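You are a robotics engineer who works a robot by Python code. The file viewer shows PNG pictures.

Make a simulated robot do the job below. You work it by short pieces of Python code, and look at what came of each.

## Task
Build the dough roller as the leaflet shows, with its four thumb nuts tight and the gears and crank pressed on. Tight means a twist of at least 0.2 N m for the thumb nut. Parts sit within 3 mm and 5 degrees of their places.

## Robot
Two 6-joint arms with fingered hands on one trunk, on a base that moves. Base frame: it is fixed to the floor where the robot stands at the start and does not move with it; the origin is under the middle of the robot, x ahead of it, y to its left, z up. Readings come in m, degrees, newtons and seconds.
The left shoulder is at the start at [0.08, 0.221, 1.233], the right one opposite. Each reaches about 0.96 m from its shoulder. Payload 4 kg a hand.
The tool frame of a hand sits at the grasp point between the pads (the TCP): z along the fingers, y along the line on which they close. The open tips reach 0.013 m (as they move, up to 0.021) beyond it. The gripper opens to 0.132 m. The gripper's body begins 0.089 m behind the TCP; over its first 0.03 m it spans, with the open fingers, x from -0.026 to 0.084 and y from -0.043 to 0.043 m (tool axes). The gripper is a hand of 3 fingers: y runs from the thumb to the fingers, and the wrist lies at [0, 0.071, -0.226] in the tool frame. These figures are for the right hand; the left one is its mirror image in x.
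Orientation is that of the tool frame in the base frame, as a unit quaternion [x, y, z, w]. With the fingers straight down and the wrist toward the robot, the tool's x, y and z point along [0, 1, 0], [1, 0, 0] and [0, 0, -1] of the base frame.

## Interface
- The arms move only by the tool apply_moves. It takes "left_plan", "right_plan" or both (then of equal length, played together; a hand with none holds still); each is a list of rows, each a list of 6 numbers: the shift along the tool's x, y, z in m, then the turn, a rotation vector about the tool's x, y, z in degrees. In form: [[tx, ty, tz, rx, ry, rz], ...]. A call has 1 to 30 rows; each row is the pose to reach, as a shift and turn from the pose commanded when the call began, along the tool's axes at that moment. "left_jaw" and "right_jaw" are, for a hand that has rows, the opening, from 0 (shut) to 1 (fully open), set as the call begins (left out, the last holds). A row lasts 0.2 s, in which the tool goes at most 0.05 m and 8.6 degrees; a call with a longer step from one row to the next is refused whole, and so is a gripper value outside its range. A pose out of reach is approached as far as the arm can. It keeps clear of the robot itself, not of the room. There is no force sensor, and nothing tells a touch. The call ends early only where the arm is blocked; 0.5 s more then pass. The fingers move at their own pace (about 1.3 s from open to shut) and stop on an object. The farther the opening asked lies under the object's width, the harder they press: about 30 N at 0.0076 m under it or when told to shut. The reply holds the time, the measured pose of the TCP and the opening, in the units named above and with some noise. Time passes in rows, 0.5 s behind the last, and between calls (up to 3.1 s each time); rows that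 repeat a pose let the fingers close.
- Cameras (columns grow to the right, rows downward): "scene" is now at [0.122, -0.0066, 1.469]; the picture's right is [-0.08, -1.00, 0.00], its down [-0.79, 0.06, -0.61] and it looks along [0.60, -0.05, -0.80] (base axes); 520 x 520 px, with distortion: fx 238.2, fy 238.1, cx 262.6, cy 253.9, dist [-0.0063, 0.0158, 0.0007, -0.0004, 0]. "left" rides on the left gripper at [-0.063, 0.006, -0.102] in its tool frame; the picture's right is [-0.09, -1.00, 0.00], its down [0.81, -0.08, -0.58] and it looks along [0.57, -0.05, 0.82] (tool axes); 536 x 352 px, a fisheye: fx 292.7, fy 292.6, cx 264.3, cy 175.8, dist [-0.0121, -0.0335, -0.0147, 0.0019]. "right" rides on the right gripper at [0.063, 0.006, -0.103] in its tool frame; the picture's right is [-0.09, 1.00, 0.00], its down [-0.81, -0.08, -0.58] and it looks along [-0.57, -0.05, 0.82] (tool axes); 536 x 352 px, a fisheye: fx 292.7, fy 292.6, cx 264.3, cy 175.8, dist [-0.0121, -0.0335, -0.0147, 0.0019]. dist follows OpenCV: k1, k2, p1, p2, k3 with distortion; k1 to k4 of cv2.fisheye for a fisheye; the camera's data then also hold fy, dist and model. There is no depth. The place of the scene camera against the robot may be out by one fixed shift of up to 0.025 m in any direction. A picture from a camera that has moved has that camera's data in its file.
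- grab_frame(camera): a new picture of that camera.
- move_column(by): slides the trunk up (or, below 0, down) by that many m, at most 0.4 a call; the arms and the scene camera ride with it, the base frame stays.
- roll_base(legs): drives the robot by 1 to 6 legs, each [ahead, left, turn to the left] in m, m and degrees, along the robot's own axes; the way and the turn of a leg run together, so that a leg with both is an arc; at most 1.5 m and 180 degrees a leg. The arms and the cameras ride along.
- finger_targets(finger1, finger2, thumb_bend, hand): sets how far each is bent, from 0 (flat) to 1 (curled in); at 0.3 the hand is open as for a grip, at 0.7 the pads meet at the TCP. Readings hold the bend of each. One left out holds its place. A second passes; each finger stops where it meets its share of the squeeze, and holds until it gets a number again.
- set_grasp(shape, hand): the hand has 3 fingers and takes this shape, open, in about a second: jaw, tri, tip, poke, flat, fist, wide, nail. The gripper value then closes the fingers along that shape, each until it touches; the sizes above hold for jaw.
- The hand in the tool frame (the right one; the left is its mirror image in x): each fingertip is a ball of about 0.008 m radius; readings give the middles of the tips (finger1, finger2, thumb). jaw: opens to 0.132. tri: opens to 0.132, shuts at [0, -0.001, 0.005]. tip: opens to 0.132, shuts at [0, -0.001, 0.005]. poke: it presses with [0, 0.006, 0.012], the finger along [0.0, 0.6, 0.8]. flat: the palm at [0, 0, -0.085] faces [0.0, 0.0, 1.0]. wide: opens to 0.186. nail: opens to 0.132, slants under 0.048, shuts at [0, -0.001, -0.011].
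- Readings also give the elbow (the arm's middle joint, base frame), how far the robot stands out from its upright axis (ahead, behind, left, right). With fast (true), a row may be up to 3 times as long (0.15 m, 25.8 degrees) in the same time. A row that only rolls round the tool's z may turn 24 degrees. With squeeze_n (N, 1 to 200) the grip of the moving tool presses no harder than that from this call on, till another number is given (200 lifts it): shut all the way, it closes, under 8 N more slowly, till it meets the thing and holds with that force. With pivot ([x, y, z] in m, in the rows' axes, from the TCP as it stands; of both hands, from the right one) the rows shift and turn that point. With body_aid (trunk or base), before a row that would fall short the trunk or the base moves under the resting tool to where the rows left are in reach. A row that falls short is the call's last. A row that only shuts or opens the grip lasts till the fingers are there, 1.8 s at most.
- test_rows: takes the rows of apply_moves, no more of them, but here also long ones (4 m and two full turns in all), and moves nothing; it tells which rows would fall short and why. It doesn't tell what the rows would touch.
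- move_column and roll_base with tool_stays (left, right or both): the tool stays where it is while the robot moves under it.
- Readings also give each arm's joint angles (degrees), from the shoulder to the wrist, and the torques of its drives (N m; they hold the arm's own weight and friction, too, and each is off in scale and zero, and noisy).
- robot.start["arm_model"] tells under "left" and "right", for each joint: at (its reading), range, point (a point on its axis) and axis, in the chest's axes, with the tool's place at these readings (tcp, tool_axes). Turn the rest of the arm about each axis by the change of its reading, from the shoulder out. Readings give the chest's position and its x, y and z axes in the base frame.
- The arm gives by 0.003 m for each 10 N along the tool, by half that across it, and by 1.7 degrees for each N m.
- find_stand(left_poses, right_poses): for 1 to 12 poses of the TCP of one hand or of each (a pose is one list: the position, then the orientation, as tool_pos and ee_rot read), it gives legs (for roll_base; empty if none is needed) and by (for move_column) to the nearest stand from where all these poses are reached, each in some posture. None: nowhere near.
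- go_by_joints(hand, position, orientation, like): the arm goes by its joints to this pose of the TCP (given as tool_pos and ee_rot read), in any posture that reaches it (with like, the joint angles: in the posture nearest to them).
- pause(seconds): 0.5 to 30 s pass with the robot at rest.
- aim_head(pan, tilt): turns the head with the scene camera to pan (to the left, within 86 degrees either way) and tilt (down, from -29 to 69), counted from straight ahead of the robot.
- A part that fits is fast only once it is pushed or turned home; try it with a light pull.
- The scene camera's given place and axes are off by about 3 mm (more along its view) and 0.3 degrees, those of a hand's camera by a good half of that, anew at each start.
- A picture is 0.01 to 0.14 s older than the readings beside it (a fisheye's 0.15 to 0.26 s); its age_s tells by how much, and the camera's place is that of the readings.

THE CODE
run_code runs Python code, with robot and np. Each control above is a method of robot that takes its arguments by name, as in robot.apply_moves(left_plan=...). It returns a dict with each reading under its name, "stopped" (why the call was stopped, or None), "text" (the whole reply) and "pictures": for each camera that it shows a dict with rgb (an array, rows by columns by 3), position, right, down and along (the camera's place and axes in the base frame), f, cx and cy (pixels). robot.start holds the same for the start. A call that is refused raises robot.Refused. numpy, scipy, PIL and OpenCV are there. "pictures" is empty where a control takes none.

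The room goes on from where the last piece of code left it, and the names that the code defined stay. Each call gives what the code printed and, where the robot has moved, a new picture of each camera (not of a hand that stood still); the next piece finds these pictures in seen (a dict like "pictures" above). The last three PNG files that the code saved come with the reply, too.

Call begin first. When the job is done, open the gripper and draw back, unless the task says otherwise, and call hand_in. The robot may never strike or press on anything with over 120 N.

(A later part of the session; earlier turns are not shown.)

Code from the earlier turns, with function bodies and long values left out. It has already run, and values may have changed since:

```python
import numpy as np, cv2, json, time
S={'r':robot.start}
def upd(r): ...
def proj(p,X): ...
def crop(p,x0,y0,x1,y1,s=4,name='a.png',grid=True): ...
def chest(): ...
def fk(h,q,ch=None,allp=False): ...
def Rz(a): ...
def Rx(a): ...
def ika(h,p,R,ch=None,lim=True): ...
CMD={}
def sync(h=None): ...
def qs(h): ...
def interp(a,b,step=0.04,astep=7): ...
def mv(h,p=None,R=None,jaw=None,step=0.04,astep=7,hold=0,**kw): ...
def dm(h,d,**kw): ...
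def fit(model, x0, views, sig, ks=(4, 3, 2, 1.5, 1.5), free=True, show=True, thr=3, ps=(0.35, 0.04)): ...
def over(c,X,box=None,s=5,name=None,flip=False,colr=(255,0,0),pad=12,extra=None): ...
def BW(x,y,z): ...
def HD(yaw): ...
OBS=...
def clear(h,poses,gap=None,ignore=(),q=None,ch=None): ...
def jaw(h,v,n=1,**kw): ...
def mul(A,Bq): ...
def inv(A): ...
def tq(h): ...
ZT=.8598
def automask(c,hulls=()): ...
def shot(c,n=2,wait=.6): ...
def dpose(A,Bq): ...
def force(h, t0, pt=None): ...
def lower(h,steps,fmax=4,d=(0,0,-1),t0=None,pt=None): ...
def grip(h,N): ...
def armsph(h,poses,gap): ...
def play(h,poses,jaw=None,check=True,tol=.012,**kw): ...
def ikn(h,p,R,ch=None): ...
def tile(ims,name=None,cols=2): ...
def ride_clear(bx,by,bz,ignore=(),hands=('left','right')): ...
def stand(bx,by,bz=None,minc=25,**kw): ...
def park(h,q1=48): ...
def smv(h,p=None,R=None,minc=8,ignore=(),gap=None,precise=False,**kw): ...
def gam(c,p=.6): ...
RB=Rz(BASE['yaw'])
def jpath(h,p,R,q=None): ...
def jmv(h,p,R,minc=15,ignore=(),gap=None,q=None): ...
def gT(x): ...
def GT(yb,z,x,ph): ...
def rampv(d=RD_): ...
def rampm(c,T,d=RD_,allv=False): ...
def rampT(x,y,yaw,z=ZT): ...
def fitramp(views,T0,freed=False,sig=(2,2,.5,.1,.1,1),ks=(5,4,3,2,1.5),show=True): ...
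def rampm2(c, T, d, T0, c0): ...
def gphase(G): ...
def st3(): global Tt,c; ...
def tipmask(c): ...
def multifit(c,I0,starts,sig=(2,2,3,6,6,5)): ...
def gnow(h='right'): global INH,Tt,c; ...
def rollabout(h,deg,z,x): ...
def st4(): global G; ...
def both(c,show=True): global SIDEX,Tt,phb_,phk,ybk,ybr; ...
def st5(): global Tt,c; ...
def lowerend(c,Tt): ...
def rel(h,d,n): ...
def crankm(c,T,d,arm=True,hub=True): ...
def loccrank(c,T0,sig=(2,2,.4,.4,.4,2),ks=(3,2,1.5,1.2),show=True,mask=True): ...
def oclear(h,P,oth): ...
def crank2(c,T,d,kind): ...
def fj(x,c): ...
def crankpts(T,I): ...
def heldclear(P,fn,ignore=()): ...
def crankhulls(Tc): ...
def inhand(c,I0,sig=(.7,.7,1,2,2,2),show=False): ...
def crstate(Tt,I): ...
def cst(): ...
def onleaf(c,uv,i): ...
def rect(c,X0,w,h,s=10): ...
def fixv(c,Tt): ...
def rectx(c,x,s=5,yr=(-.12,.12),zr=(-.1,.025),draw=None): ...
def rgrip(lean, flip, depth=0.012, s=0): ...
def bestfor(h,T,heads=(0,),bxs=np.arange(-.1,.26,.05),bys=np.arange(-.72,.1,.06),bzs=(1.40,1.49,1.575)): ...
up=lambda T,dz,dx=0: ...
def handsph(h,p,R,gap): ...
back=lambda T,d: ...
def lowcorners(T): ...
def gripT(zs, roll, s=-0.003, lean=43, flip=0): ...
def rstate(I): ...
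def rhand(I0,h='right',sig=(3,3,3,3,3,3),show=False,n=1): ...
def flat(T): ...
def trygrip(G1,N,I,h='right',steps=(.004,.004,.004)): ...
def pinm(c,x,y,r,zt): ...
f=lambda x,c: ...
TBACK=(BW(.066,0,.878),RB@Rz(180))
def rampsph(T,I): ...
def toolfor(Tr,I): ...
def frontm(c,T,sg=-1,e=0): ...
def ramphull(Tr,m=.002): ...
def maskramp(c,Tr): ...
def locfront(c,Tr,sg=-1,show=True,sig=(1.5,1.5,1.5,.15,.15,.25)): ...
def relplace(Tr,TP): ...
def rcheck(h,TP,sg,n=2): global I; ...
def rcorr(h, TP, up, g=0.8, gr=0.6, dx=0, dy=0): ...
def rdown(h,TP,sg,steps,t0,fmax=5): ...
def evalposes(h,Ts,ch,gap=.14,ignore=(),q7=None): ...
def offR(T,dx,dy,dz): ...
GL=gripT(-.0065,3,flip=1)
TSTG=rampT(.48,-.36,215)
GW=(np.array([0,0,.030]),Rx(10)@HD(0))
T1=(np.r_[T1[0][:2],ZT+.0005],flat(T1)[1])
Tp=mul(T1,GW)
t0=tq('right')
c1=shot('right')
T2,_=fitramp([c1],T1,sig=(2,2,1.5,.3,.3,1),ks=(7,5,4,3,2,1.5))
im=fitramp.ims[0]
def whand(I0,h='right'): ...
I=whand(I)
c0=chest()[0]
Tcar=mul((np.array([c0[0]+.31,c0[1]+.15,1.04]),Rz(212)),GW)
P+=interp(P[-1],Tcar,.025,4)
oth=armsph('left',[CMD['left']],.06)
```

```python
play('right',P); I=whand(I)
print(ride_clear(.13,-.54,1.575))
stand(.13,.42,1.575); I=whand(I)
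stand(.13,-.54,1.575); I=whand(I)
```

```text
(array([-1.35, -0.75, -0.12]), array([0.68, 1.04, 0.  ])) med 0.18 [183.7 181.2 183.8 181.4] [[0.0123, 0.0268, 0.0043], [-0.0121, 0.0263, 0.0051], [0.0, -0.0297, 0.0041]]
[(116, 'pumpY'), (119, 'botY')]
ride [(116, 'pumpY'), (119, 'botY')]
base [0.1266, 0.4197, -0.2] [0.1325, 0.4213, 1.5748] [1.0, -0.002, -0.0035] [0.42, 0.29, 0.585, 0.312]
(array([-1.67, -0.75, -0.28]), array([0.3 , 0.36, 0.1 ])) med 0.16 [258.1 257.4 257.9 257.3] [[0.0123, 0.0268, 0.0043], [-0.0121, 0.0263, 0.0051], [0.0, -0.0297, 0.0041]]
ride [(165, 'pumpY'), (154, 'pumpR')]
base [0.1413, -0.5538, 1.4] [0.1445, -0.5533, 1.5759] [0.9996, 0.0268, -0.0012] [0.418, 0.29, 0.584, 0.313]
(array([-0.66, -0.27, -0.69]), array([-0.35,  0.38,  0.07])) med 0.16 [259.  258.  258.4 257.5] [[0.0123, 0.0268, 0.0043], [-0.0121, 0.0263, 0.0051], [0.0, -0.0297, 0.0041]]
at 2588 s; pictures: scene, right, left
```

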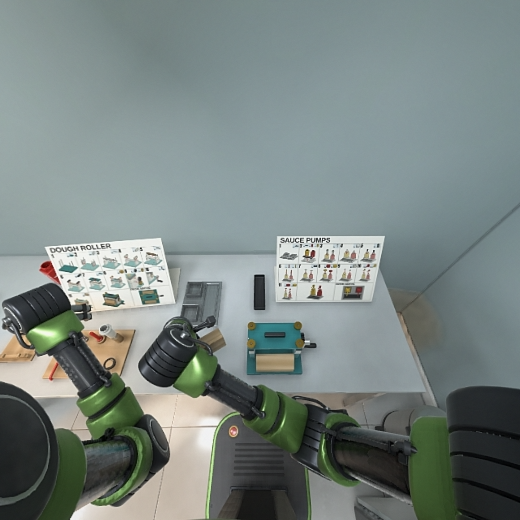

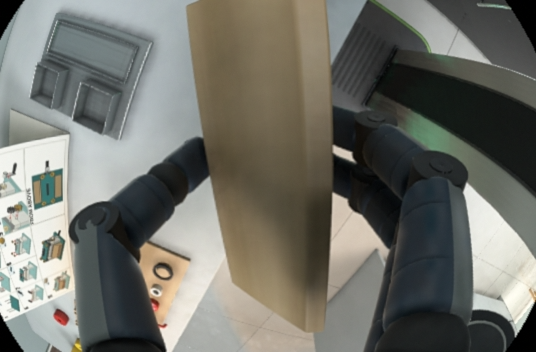

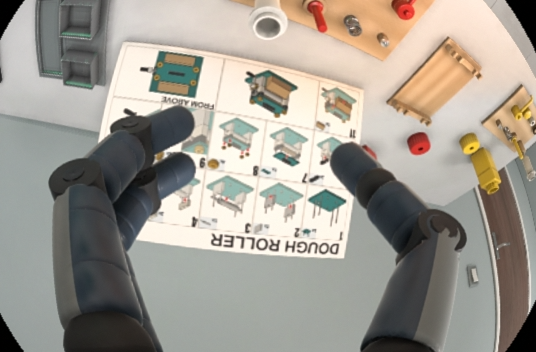

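```python
T0_=toolfor((TSTG[0]+[0,0,.012],TSTG[1]),I); T1_=(T0_[0]+[0,0,.12],T0_[1])
P=interp(CMD['right'],T1_,.03,4); P+=interp(T1_,T0_,.025,4); oth=armsph('left',[CMD['left']],.06)
print(clear('right',P),heldclear(P,lambda T:rampsph(T,I)),oclear('right',P,oth),[round(ikn('right',*T)[1]) for T in P[::2]])
assert clear('right',P,ignore=('table',))[0][0]>25
play('right',P); I=whand(I)
t0=tq('right'); lower('right',[.004,.003,.002,.002,.002,.002,.002,.002],fmax=4.5,t0=t0); I=whand(I)
```

```text
[(26, 'table'), (74, 'nut2'), (80, 'top')] [(12, 'table'), (74, 'nut2'), (76, 'plate')] 30 [15, 19, 22, 26, 31]
(array([-0.4 , -0.38, -0.79]), array([-0.34,  0.46,  0.1 ])) med 0.12 [10.9 10.5 10.9 10.5] [[0.0123, 0.0268, 0.0043], [-0.0125, 0.0268, 0.0034], [0.0, -0.0297, 0.0041]]
z 0.8972 err [-1.2  1.1 -1. ] F [-0.8 -0.9  0.9] [0.09 0.09 0.1 ]
z 0.8942 err [-0.5  1.1 -1.4] F [-0.7 -0.4  0.4] [0.   0.05 0.05]
z 0.8922 err [-1.2  1.4 -0.4] F [-0.6 -1.   0.7] [0.09 0.07 0.08]
z 0.8902 err [0.4 0.1 0.3] F [-1.2 -0.5  0.5] [ 0.06 -0.15  0.01]
z 0.8882 err [0.5 0.  2. ] F [-1.1  0.1  4.1] [0.05 0.02 0.07]
z 0.8862 err [-1.4  0.4  2. ] F [-1.1 -1.2  6.4] [ 0.06 -0.    0.04]
contact
(array([-0.43, -0.26, -1.37]), array([-0.57,  0.37,  0.14])) med 0.09 [ 0.3 -0.1  0.2 -0.2] [[0.0119, 0.026, 0.005], [-0.0125, 0.0268, 0.0034], [0.0, -0.0297, 0.0041]]
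at 2596 s; pictures: scene, right
```

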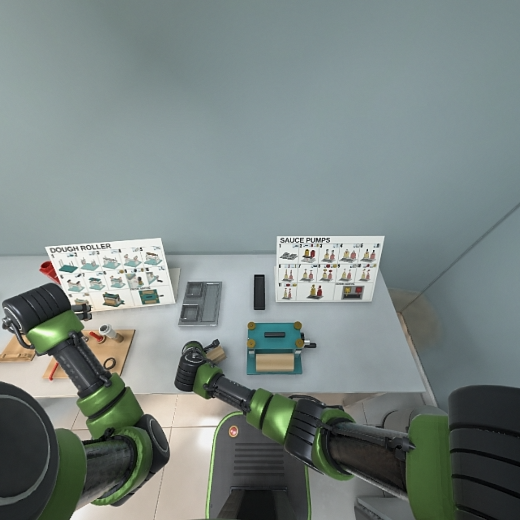

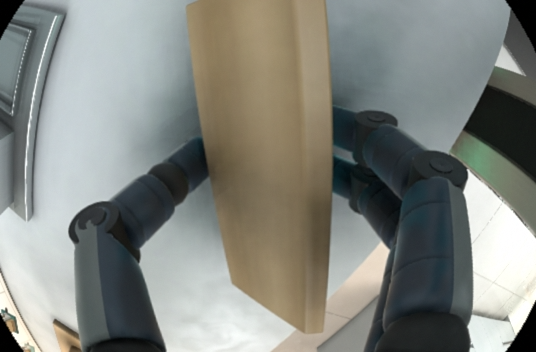

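```python
dm('right',(0,0,.002)); jaw('right',.55); sync('right'); mv('right',*back(CMD['right'],.10),step=.02)
c1=shot('right'); automask(c1); T1,_=fitramp([c1],flat(rhand.T),sig=(3,3,1,.3,.3,1.5),ks=(7,5,4,3,2,1.5)); TS=flat(T1); print(TS[0],np.degrees(np.arctan2(TS[1][1,0],TS[1][0,0])))
OBS['ramp1']=(TS[0][:2],215,(.022,.066),.928)
smv('right',CMD['right'][0]+[0,-.03,.08],minc=20)
p,R=park('right',45); P,q=jpath('right',p,R); print(p,q,clear('right',P)); jmv('right',p,R,minc=40)
qL=np.array([20,-3,0,132,58,-100,80.]); pL,RL=fk('left',qL); P,_=jpath('left',pL,RL,qL); print(pL,len(P),clear('left',P),np.array([x[0] for x in P]).min(0),np.array([x[0] for x in P]).max(0))
qq=qs('left'); mm=[]
for T in P:
    o=ika('left',*T); qq,m=min(o,key=lambda x:np.abs(x[0]-qq).max()); mm.append(round(m))
print(mm,qq)
```

```text
fit [ 1.4061  0.3356  0.323   0.0665 -0.0746  0.1372 -0.      0.      0.     -0.     -0.    ] 
 sd [0.2182 0.4442 0.7139 0.2575 0.2558 0.1171 0.001  0.001  0.001  0.001  0.001 ] med px 0.15 n 73/88
[ 0.4807 -0.3591  0.8602] -145.0154869498569
[ 0.5088 -1.09    1.1833] [  44.9959   -2.9911    0.      131.9886  -29.9993  -90.     -114.9934] [(55, 'nut0'), (55, 'nut2'), (58, 'rod0')]
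[ 0.6482 -0.3085  1.2226] 30 [(175, 'pumpR'), (209, 'leaf00'), (209, 'leaf01')] [ 0.5308 -0.3085  1.1832] [ 0.6884 -0.0358  1.2631]
[15, 15, 15, 15, 15, 15, 15, 15, 15, 15, 15, 15, 15, 15, 15, 15, 15, 15, 15, 15, 15, 15, 15, 15, 15, 15, 15, 15, 15, 15] [  20.0073   -3.0144    0.      132.0081   58.0017 -100.0009   79.9938]
at 2608 s; pictures: scene, right
```

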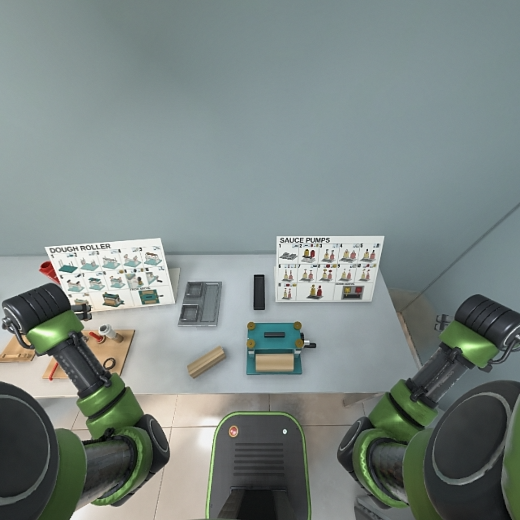

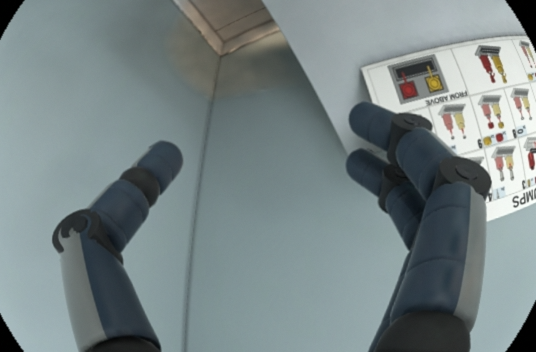

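```python
jmv('left',pL,RL,minc=60,q=qL); print(qs('left'))
def carry(I,T0):
    way=[(T0[0]+[0,0,.042],T0[1]),(np.array([.56,-.40,.908]),Rz(200)),(BW(.09,.17,.908),RB@Rz(182)),(BW(.086,.10,.908),RB@Rz(180)),(BW(.086,0,.908),RB@Rz(180))]
    P=[]; last=toolfor(T0,I)
    for Tr in way: T=toolfor(Tr,I); P+=interp(last,T,.015,3); last=T
    return P
P=carry(inv(GL),TS)
for st in ((.21,-.42,1.5),(.2,-.44,1.5),(.21,-.45,1.52),(.22,-.42,1.53),(.19,-.42,1.49)):
    ch=(np.array(st),np.eye(3)); r=evalposes('left',[back(mul(TS,GL),.07),mul(TS,GL)]+P[::2]+[mul(TBACK,GL),back(mul(TBACK,GL),.04)],ch,gap=.14,ignore=('ramp1',),q7=1); print(st,(r[0],sorted(r[1])[:4]) if r else None)
print(heldclear(P[2:],lambda T:rampsph(T,inv(GL)),ignore=('ramp1',)))
```

```text
[  20.3   -3.6    0.   132.4   58.4 -100.    79.6]
(0.21, -0.42, 1.5) ([15, 21, 20, 20, 18, 17, 15, 13, 11, 10, 12, 15, 18, 21, 25, 29, 29, 26], [(8, 'nut0'), (19, 'nut0'), (24, 'nut0'), (25, 'nut0')])
(0.2, -0.44, 1.5) ([12, 21, 20, 17, 15, 14, 12, 11, 9, 8, 10, 13, 16, 19, 23, 27, 30, 28], [(8, 'nut0'), (19, 'nut0'), (24, 'nut0'), (25, 'nut0')])
(0.21, -0.45, 1.52) ([13, 21, 20, 17, 16, 15, 13, 12, 10, 9, 11, 14, 17, 20, 24, 28, 31, 29], [(8, 'nut0'), (19, 'nut0'), (24, 'nut0'), (25, 'nut0')])
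(0.22, -0.42, 1.53) None
(0.19, -0.42, 1.49) None
[(20, 'nut0'), (20, 'nut1'), (22, 'stackL')]
at 2615 s; pictures: scene, left
```

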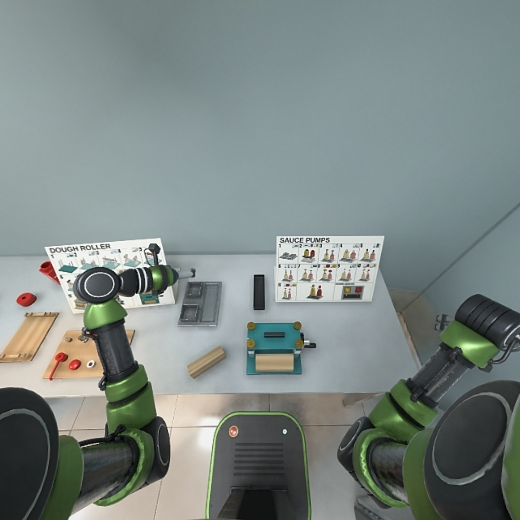

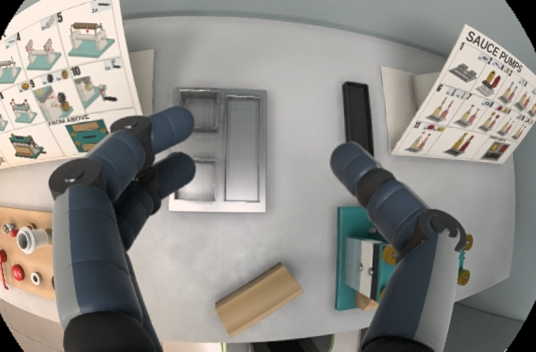

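```python
stand(.22,-.42,1.49); print(chest())
r=evalposes('left',[back(mul(TS,GL),.07),mul(TS,GL)]+P[::2]+[mul(TBACK,GL),back(mul(TBACK,GL),.04)],chest(),gap=.14,ignore=('ramp1',),q7=1); print(r[0],sorted(r[1])[:4],r[2][-2])
upd(robot.set_grasp(shape='wide',hand='left')); sync('left')
T=back(mul(TS,GL),.08); q,m=ikn('left',*T); Pj,_=jpath('left',*T,q); print(q,m,clear('left',Pj))
```

```text
ride [(113, 'leaf00'), (138, 'nut3')]
base [0.2213, -0.4188, 0.0] [0.2192, -0.4209, 1.5757] [1.0, -0.002, -0.0006] [0.537, 0.29, 0.386, 0.61]
(array([ 0.2217, -0.4186,  1.4904]), array([[ 1.    ,  0.0019,  0.0017],
       [-0.0019,  1.    , -0.0003],
       [-0.0017,  0.0003,  1.    ]]))
[14, 17, 17, 16, 18, 16, 14, 12, 10, 9, 11, 13, 16, 19, 23, 27, 30, 27] [(8, 'nut0'), (19, 'nut0'), (24, 'nut0'), (25, 'nut0')] [-35.8789  35.3061   0.      41.0467  54.3642 -85.2363 133.7417]
[   1.2024   -8.8303    0.      107.5785   55.1652 -101.7811  149.556 ] 13.218870391323492 [(59, 'ramp1'), (69, 'stand'), (89, 'nut0')]
at 2620 s; pictures: scene, right, left
```

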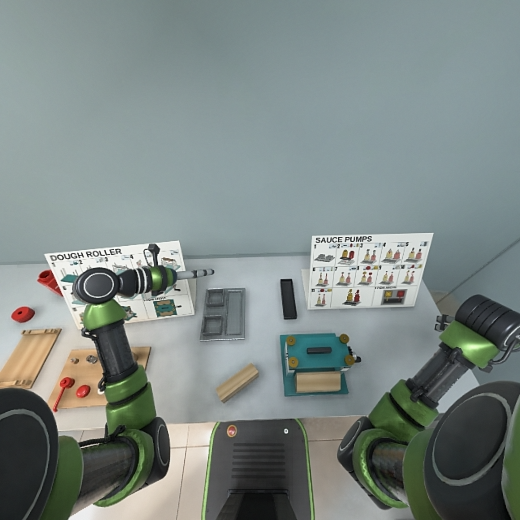

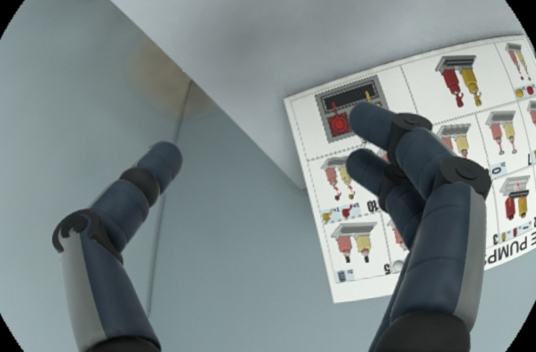

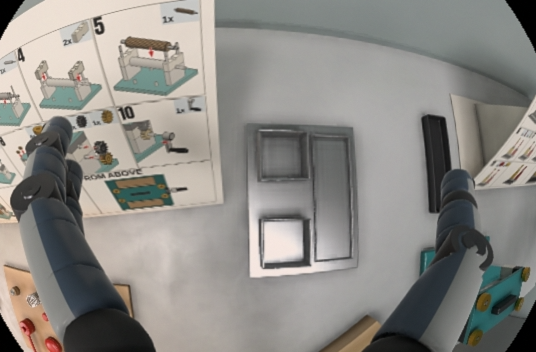

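```python
jmv('left',*T,minc=30,q=q)
I=rhand(mul(inv(CMD['left']),TS),'left',sig=(3,3,1.5,.3,.3,1.5),n=2); print(dpose(rhand.T,TS)); im=fitramp.ims[0]
TS2=flat(rhand.T); Tp=mul(TS2,GL); print(clear('left',[Tp],ignore=('ramp1',)))
smv('left',*back(Tp,.025),ignore=('ramp1',),minc=12); t0=tq('left'); smv('left',*Tp,ignore=('ramp1',),minc=10,step=.008); print(force('left',t0))
I=rhand(inv(GL),'left',n=2)
tile([im,fitramp.ims[0]],cols=1)
```

```text
t 2624 thumb edge [  1.8 -63.9  70.3] finger edge [ 1.6 67.8 76.7] med 0.24 tips y [ 101.8  102.  -102.3] corners [0.6 0.8 0.5 0.8]
(array([-1.4 ,  1.39,  0.29]), array([ 0.04,  0.13, -0.06]))
[(27, 'stand'), (40, 'table'), (43, 'standR')]
[ 0.4318  1.0757  0.4586 -0.0891 -0.068   0.0289]
t 2627 thumb edge [  3.2 -67.6  -9.9] finger edge [ 3.8 64.  -4. ] med 0.27 tips y [ 101.8  102.  -102.3] corners [0.4 0.9 0.5 1. ]
at 2627 s; pictures: scene, left, v162.png
```

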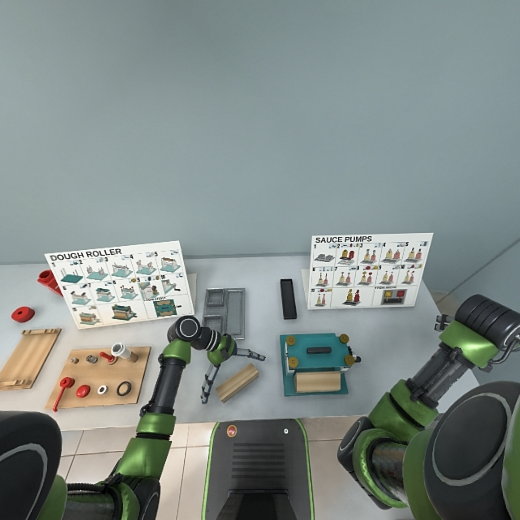

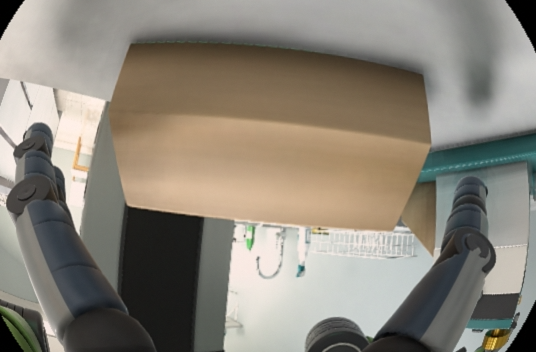

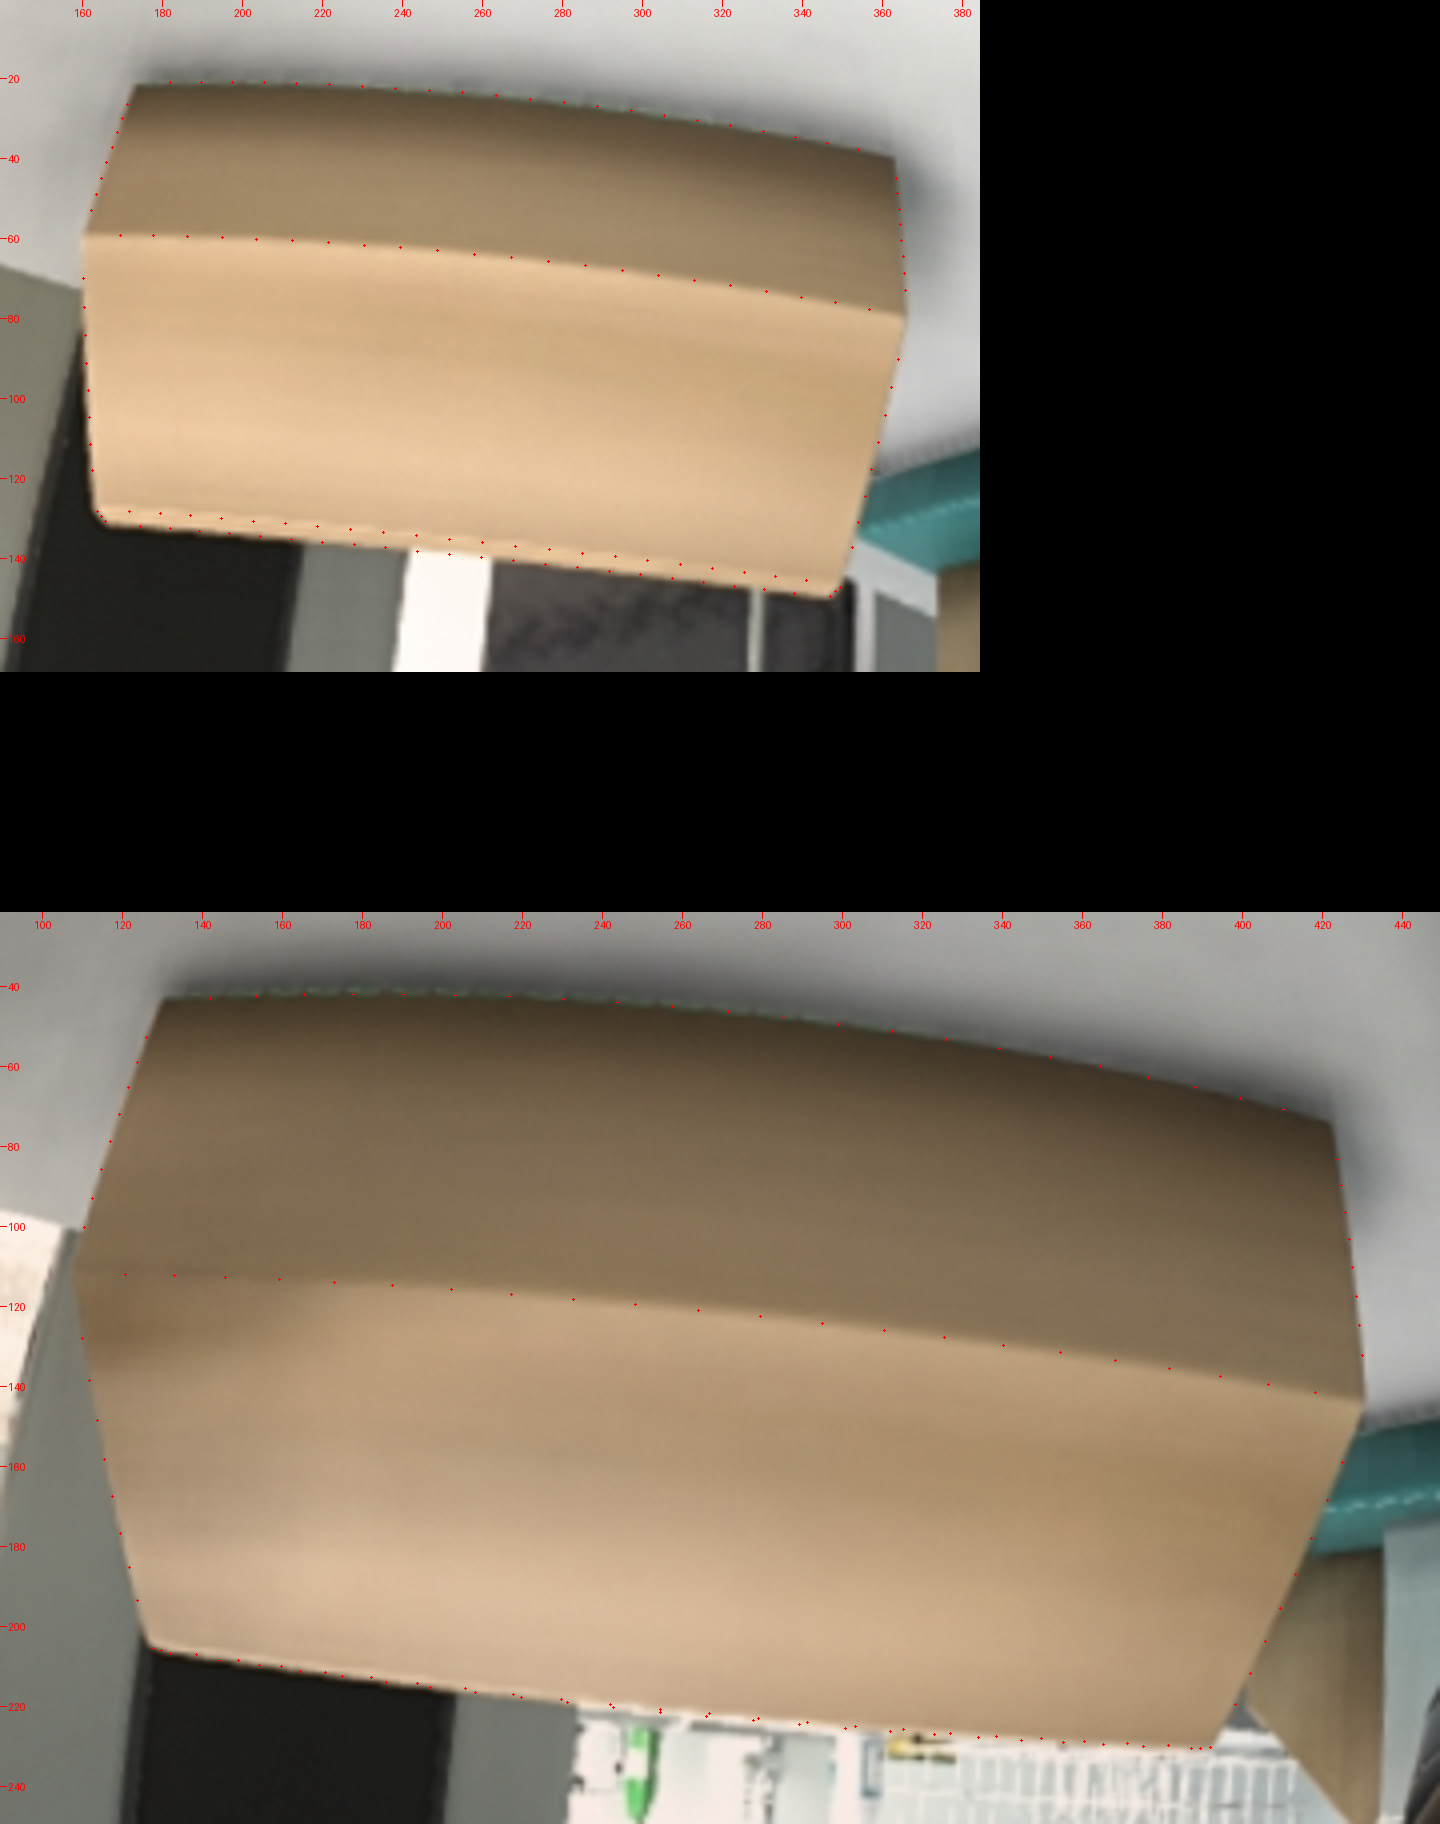

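```python
p,R=CMD['left']; mv('left',p+R@np.array([0,-.0015,-.0005]),R@Rx(-.6),step=.003)
I=rhand(I,'left'); jaw('left',.92)
t0=tq('left'); grip('left',30); print('F',np.round(force('left',t0),1)); I=rhand(I,'left')
for s in (.004,.004,.004):
    dm('left',(0,0,s),step=.002); print('F',np.round(force('left',t0),1)); I=rhand(I,'left')
    if np.ptp(lowcorners(rhand.T))>5: break
tile([fitramp.ims[0]],cols=1)
```

```text
t 2628 thumb edge [  3.2 -65.8  -9.9] finger edge [ 3.7 65.8 -2.8] med 0.24 tips y [ 101.8  102.  -102.3] corners [0.2 0.9 0.3 1. ]
gap 0.129 [[-0.0122, 0.0714, 0.0053], [0.0124, 0.0729, 0.0057], [0.0, -0.0746, 0.0037]]
F [ 1.1 -0.5  2.1  0.1  0.1 -0. ]
t 2633 thumb edge [  3.9 -65.5  -8.3] finger edge [ 4.  66.2 -2.3] med 0.23 tips y [ 71.4  72.9 -74. ] corners [0.  0.9 0.4 1.3]
F [-0.6 -1.5 -2.9  0.  -0.1 -0. ]
t 2634 thumb edge [  4.  -65.8  -7.7] finger edge [ 3.1 65.9 -2.8] med 0.23 tips y [ 71.4  72.9 -74. ] corners [1.6 2.8 3.  4.2]
F [ 0.4 -0.7 -2.8  0.   0.  -0.1]
t 2636 thumb edge [  3.8 -65.7  -8.1] finger edge [ 3.3 66.  -2.6] med 0.18 tips y [ 71.4  72.9 -74. ] corners [4.7 5.7 6.1 7.1]
F [-0.2  0.5 -2.5 -0.1 -0.   0. ]
t 2638 thumb edge [  3.8 -65.8  -8. ] finger edge [ 3.2 65.9 -2.6] med 0.30 tips y [ 71.4  72.9 -75.7] corners [ 9.6 10.9 11.  12.2]
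at 2638 s; pictures: scene, left, v163.png
```

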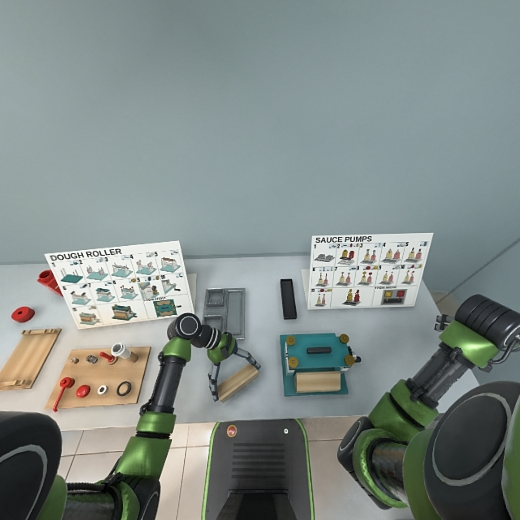

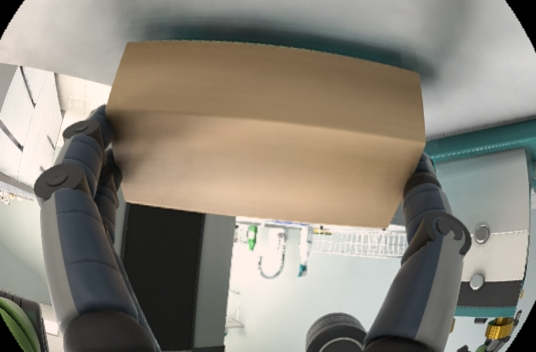

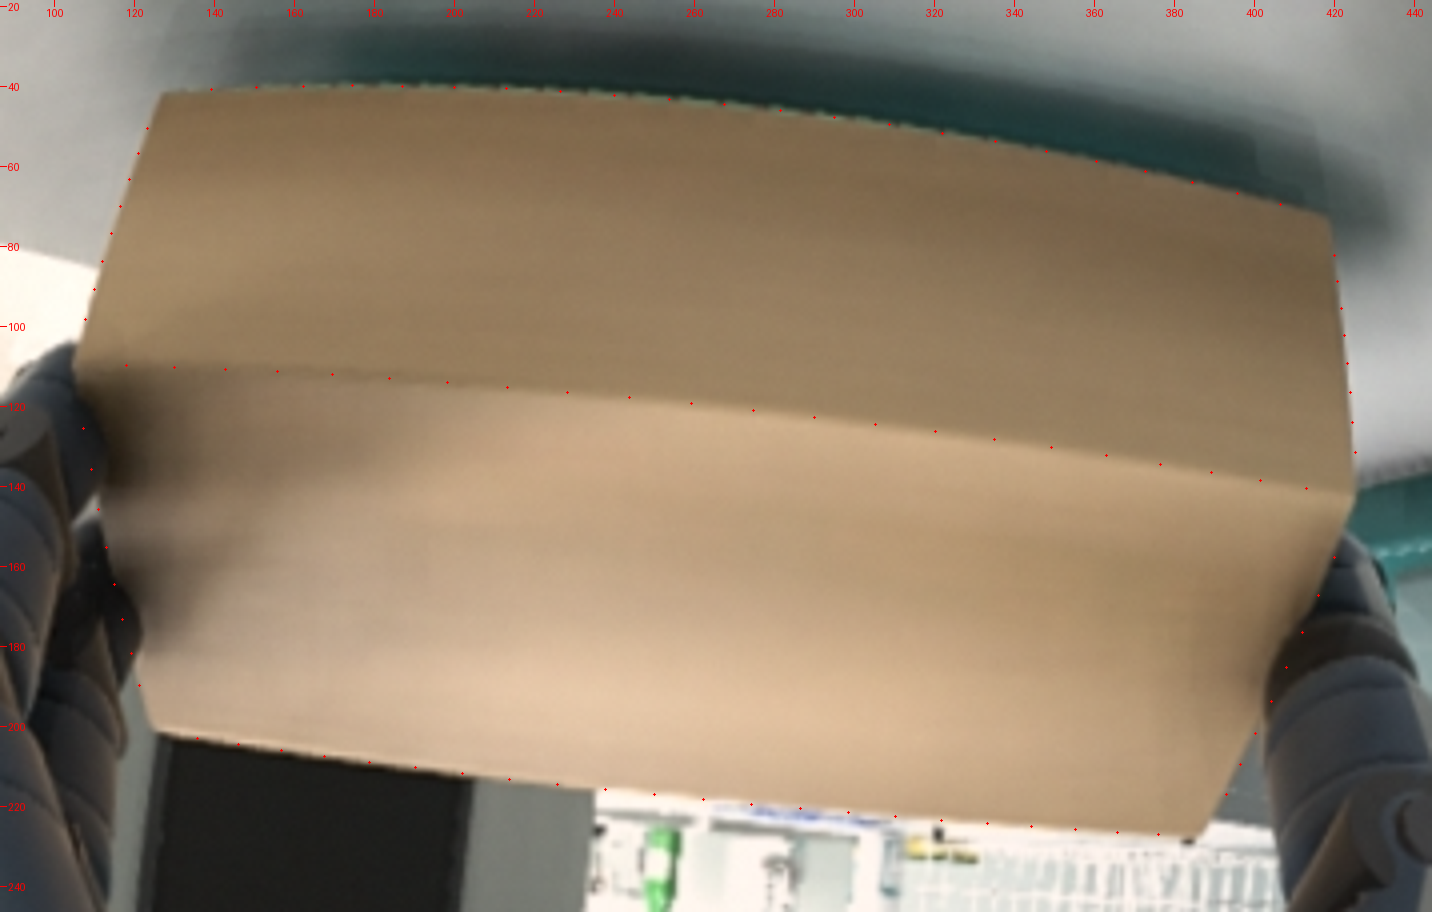

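```python
upd(robot.pause(seconds=15)); I=rhand(I,'left')
p,R=CMD['left']
play('left',[(p+np.array(d),R) for d in ((0,.02,.004),(0,0,.004),(0,0,.018),(0,0,.002),(0,0,.018),(0,0,.002))]); I=rhand(I,'left')
upd(robot.pause(seconds=4)); I=rhand(I,'left',n=2)
OBS.pop('ramp1'); sync('left')
Tn=mul(CMD['left'],I)
way=[(np.r_[Tn[0][:2],.903],flat(Tn)[1]),(np.array([.56,-.40,.906]),Rz(202)),(BW(.088,.17,.906),RB@Rz(183)),(BW(.086,.10,.906),RB@Rz(180)),(BW(.086,0,.906),RB@Rz(180))]
P=[]; last=CMD['left']; idx=[]
for Tr in way: T=toolfor(Tr,I); P+=interp(last,T,.015,3); last=T; idx.append(len(P))
print(idx,clear('left',P,.13),heldclear(P[2:],lambda T:rampsph(T,I)),[round(ikn('left',*T)[1]) for T in P[::2]])
```

```text
t 2653 thumb edge [  3.8 -66.7  -9. ] finger edge [ 3.1 65.  -2.5] med 0.25 tips y [ 70.4  70.9 -76.2] corners [10.2 10.6 11.7 12.1]
t 2656 thumb edge [  3.6 -66.5  -9.1] finger edge [ 3.2 65.1 -2.5] med 0.22 tips y [ 70.4  70.9 -76.2] corners [13.6 14.  15.2 15.6]
t 2660 thumb edge [  3.6 -66.2  -9.2] finger edge [ 3.3 65.4 -2.3] med 0.20 tips y [ 70.6  72.3 -75.9] corners [13.6 13.9 15.2 15.5]
[2, 9, 15, 20, 27] [(23, 'nut0'), (28, 'leaf10'), (28, 'stackL')] [(20, 'nut0'), (20, 'nut1'), (22, 'stackL')] [18, 17, 17, 16, 15, 12, 10, 9, 11, 13, 16, 19, 23, 27]
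at 2660 s; pictures: scene, left
```

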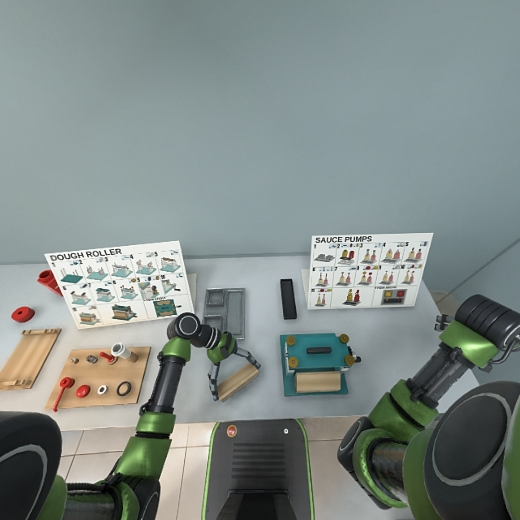

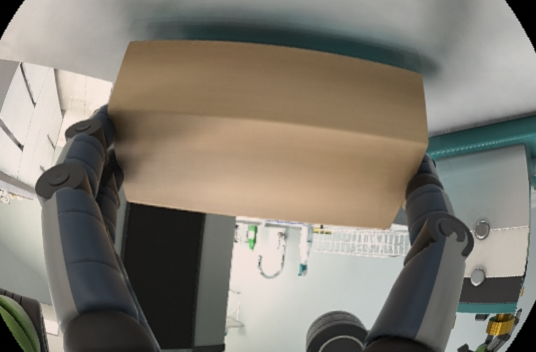

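```python
play('left',P[:9]); I=rhand(I,'left'); play('left',P[9:15]); I=rhand(I,'left',n=2); c=rhand.c
Tt=locfront(c,rhand.T,1,sig=(2,2,2,.15,.15,.25)); print(dpose(Tt,c['T'])); relplace(mul(Tt,I),TBACK)
locfront.im=over(gam(c,.8),frontm(c,gT(locfront.x),1,-.6)[0],(0,0,536,352),3)
tile([locfront.im],cols=1)
```

```text
t 2663 thumb edge [  4.  -66.6  -8.3] finger edge [ 3.2 65.1 -2.2] med 0.19 tips y [ 70.6  72.3 -75.9] corners [44.5 44.9 44.5 44.9]
t 2665 thumb edge [  3.6 -65.8  -9.4] finger edge [ 3.6 65.8 -1. ] med 0.25 tips y [ 70.6  72.3 -75.9] corners [45.3 44.9 45.2 44.8]
fit [-0.0982  0.7918 -0.2918  0.0456  0.0279  0.1453  0.0222] 
 sd [0.2393 0.3423 0.1704 0.0903 0.1352 0.1116 0.2236] med px 0.23 n 101/212
(array([ 0.76, -1.  ,  0.12]), array([-0.05, -0.03, -0.15]))
holes off (inward,along,up) mm [ -23.9 -166.7   27.1] [ -19.  -166.6   26.8] turn [ 0.2 -0.1  3.5]
at 2665 s; pictures: scene, left, v164.png
```

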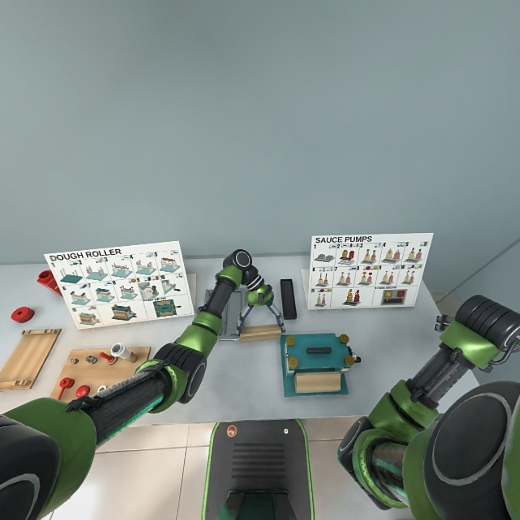

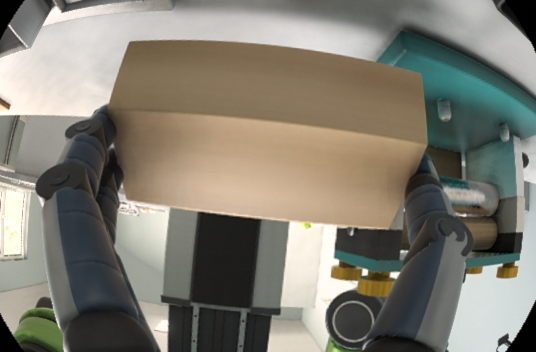

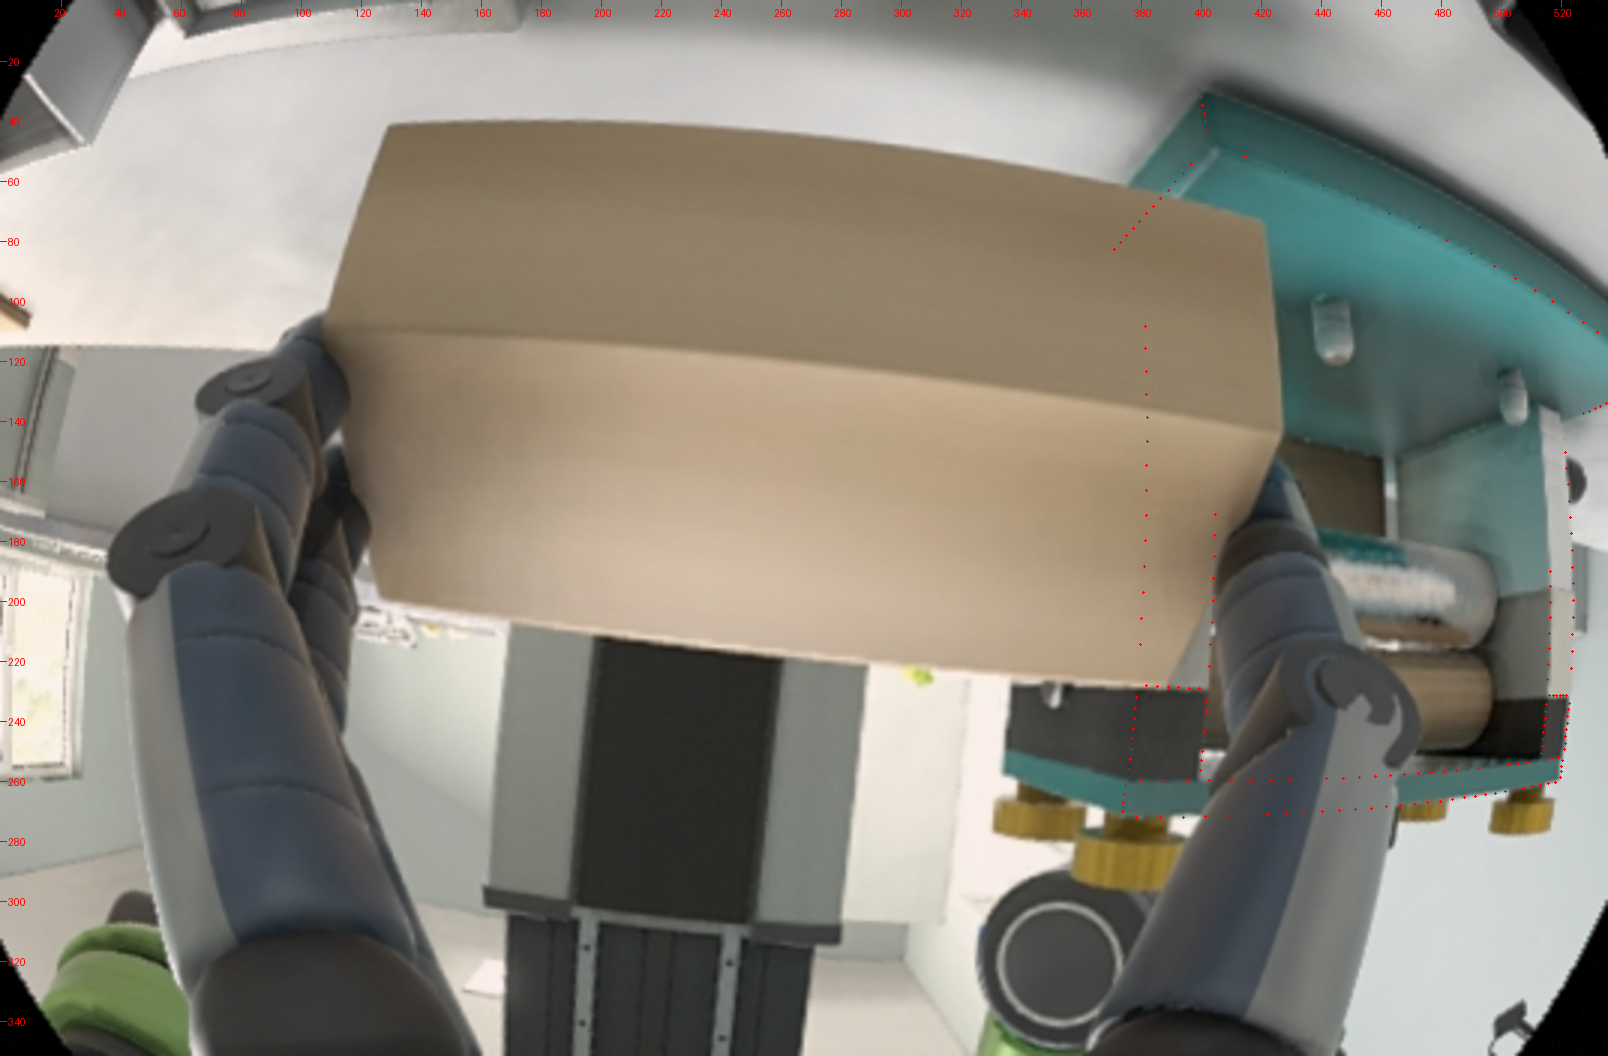

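```python
cv_=fixv(c,Tt); print(np.round(proj(cv_,np.array([BW(.052,s*.04,z) for s in (1,-1) for z in (.878,.8925)])),1))
play('left',P[15:20]); I=rhand(I,'left'); t0=tq('left')
play('left',P[20:]); D=rcheck('left',TBACK,1); print(clear('left',[CMD['left']]))
tile([locfront.im],cols=1)
```

```text
[[441.9 100.4]
 [444.  118.4]
 [502.2 123.5]
 [504.4 139. ]]
t 2667 thumb edge [  3.3 -65.7  -9.7] finger edge [ 3.5 65.8 -1.1] med 0.30 tips y [ 69.5  72.3 -75.9] corners [45.9 45.2 45.9 45.3]
t 2670 thumb edge [  3.4 -66.   -9.6] finger edge [ 3.2 65.6 -1.7] med 0.25 tips y [ 69.5  72.7 -75.9] corners [45.5 45.3 45.3 45. ]
holes off (inward,along,up) mm [-20.3   2.9  27.4] [-19.8   3.   27.2] turn [ 0.2 -0.3  0.3]
[(27, 'nut0'), (28, 'leaf10'), (29, 'stackL')]
at 2670 s; pictures: scene, left, v165.png
```

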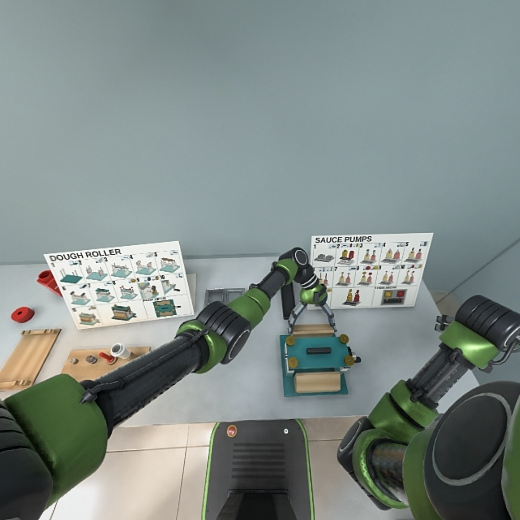

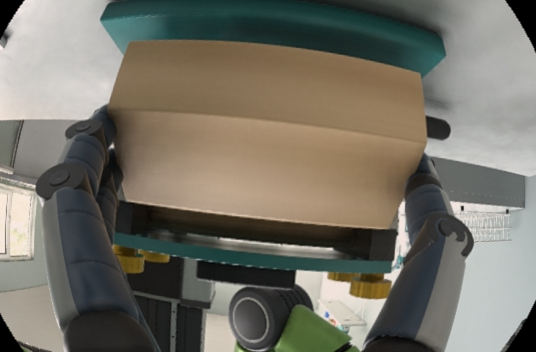

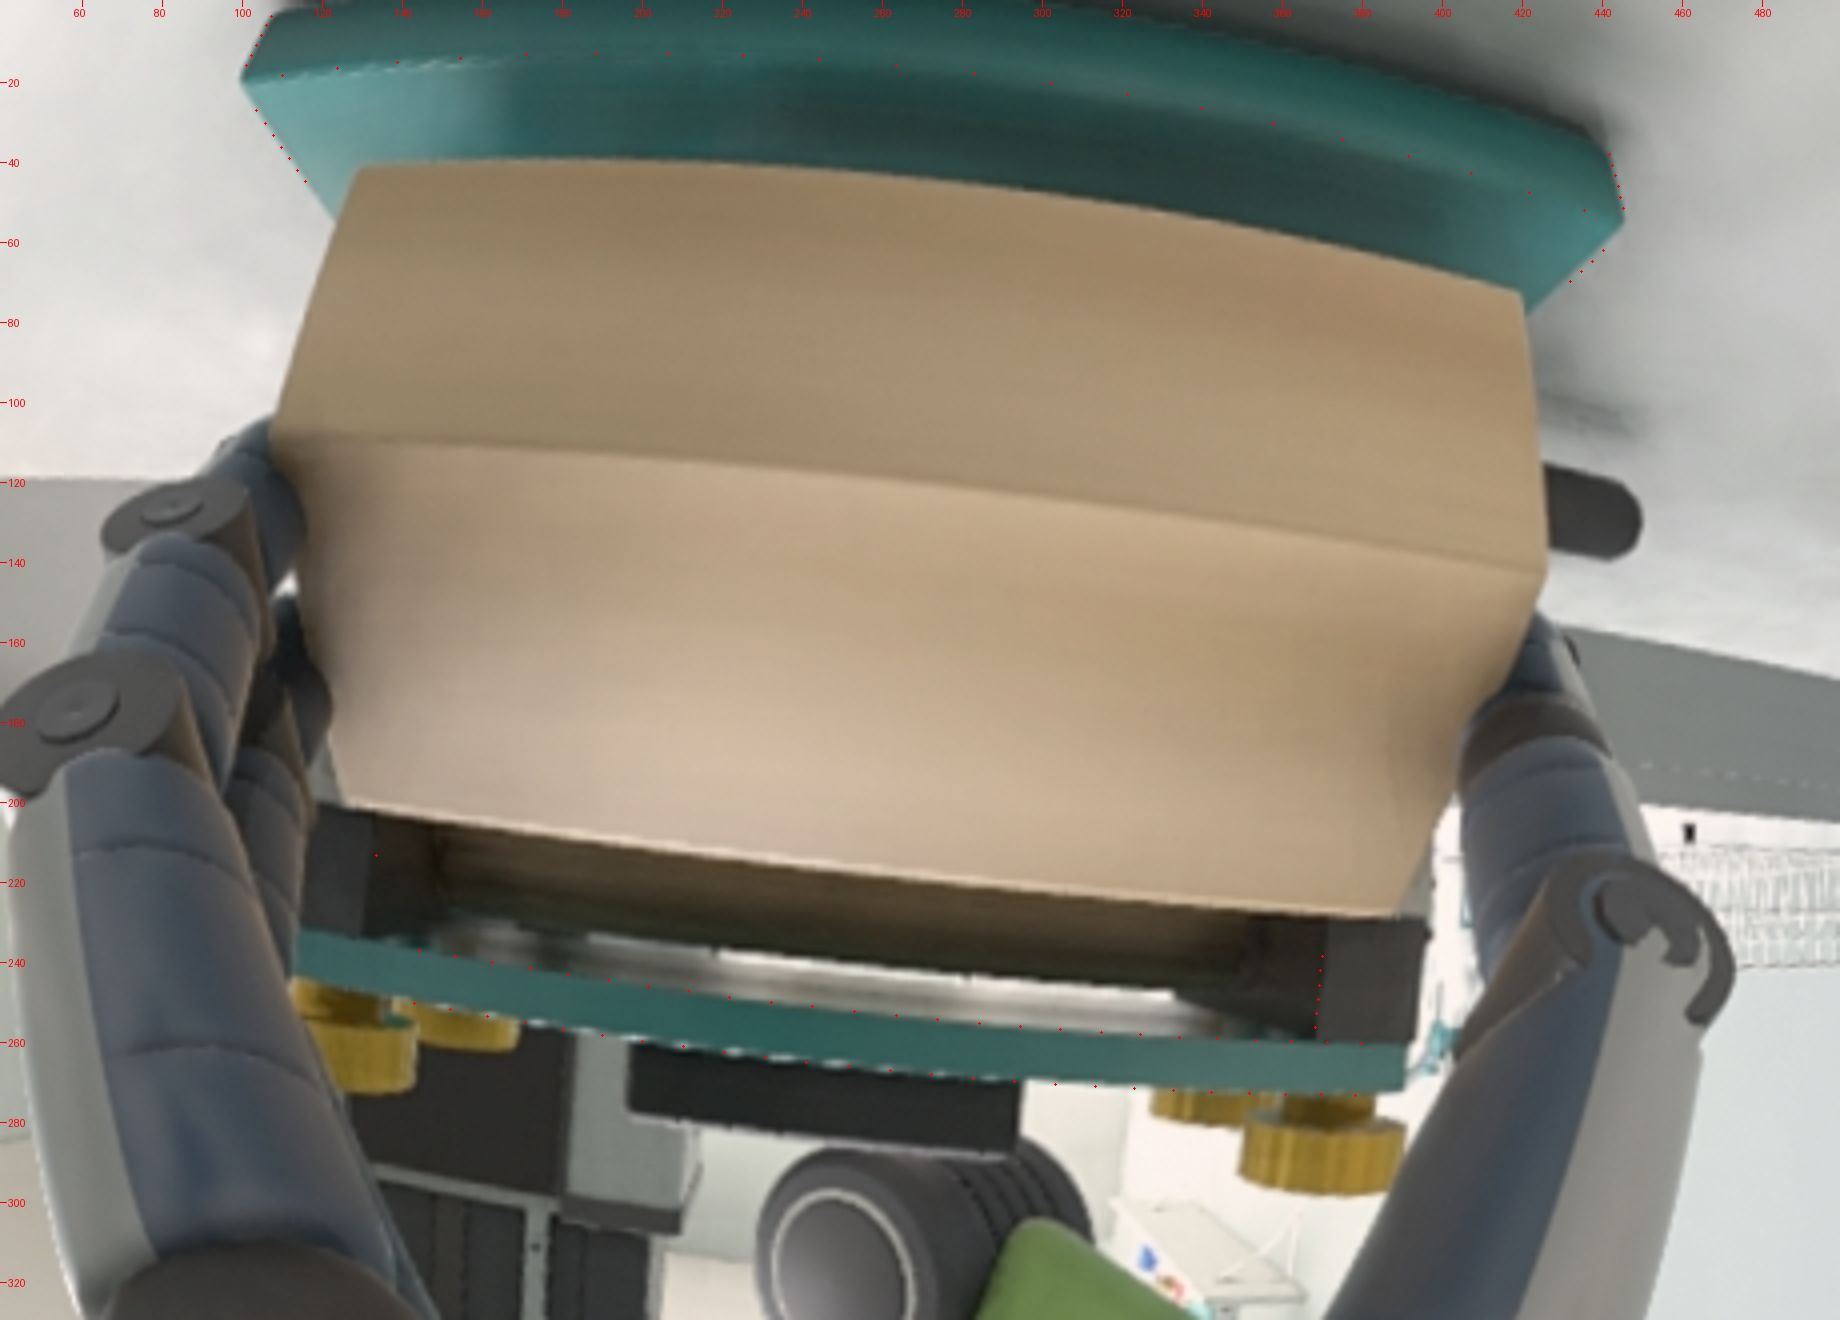

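```python
rcorr('left',TBACK,.023,dx=-.005); D=rcheck('left',TBACK,1)
rcorr('left',TBACK,.0195); D=rcheck('left',TBACK,1); print(clear('left',[CMD['left']]))
tile([locfront.im],cols=1)
```

```text
t 2672 thumb edge [  3.5 -66.2  -9.2] finger edge [ 3.1 65.4 -1.9] med 0.28 tips y [ 69.5  72.7 -75.9] corners [41.5 41.2 41.4 41.1]
holes off (inward,along,up) mm [-4.9 -0.4 24. ] [-4.9 -0.4 23.6] turn [ 0.2 -0.1  0. ]
t 2674 thumb edge [  3.4 -66.   -9.5] finger edge [ 3.2 65.6 -1.6] med 0.26 tips y [ 69.5  72.7 -75.9] corners [36.5 36.  36.4 35.9]
holes off (inward,along,up) mm [-0.3  0.2 18.9] [-0.   0.2 18.3] turn [ 0.4 -0.1  0.2]
[(8, 'nut0'), (9, 'stackL'), (9, 'top')]
at 2674 s; pictures: scene, left, v166.png
```

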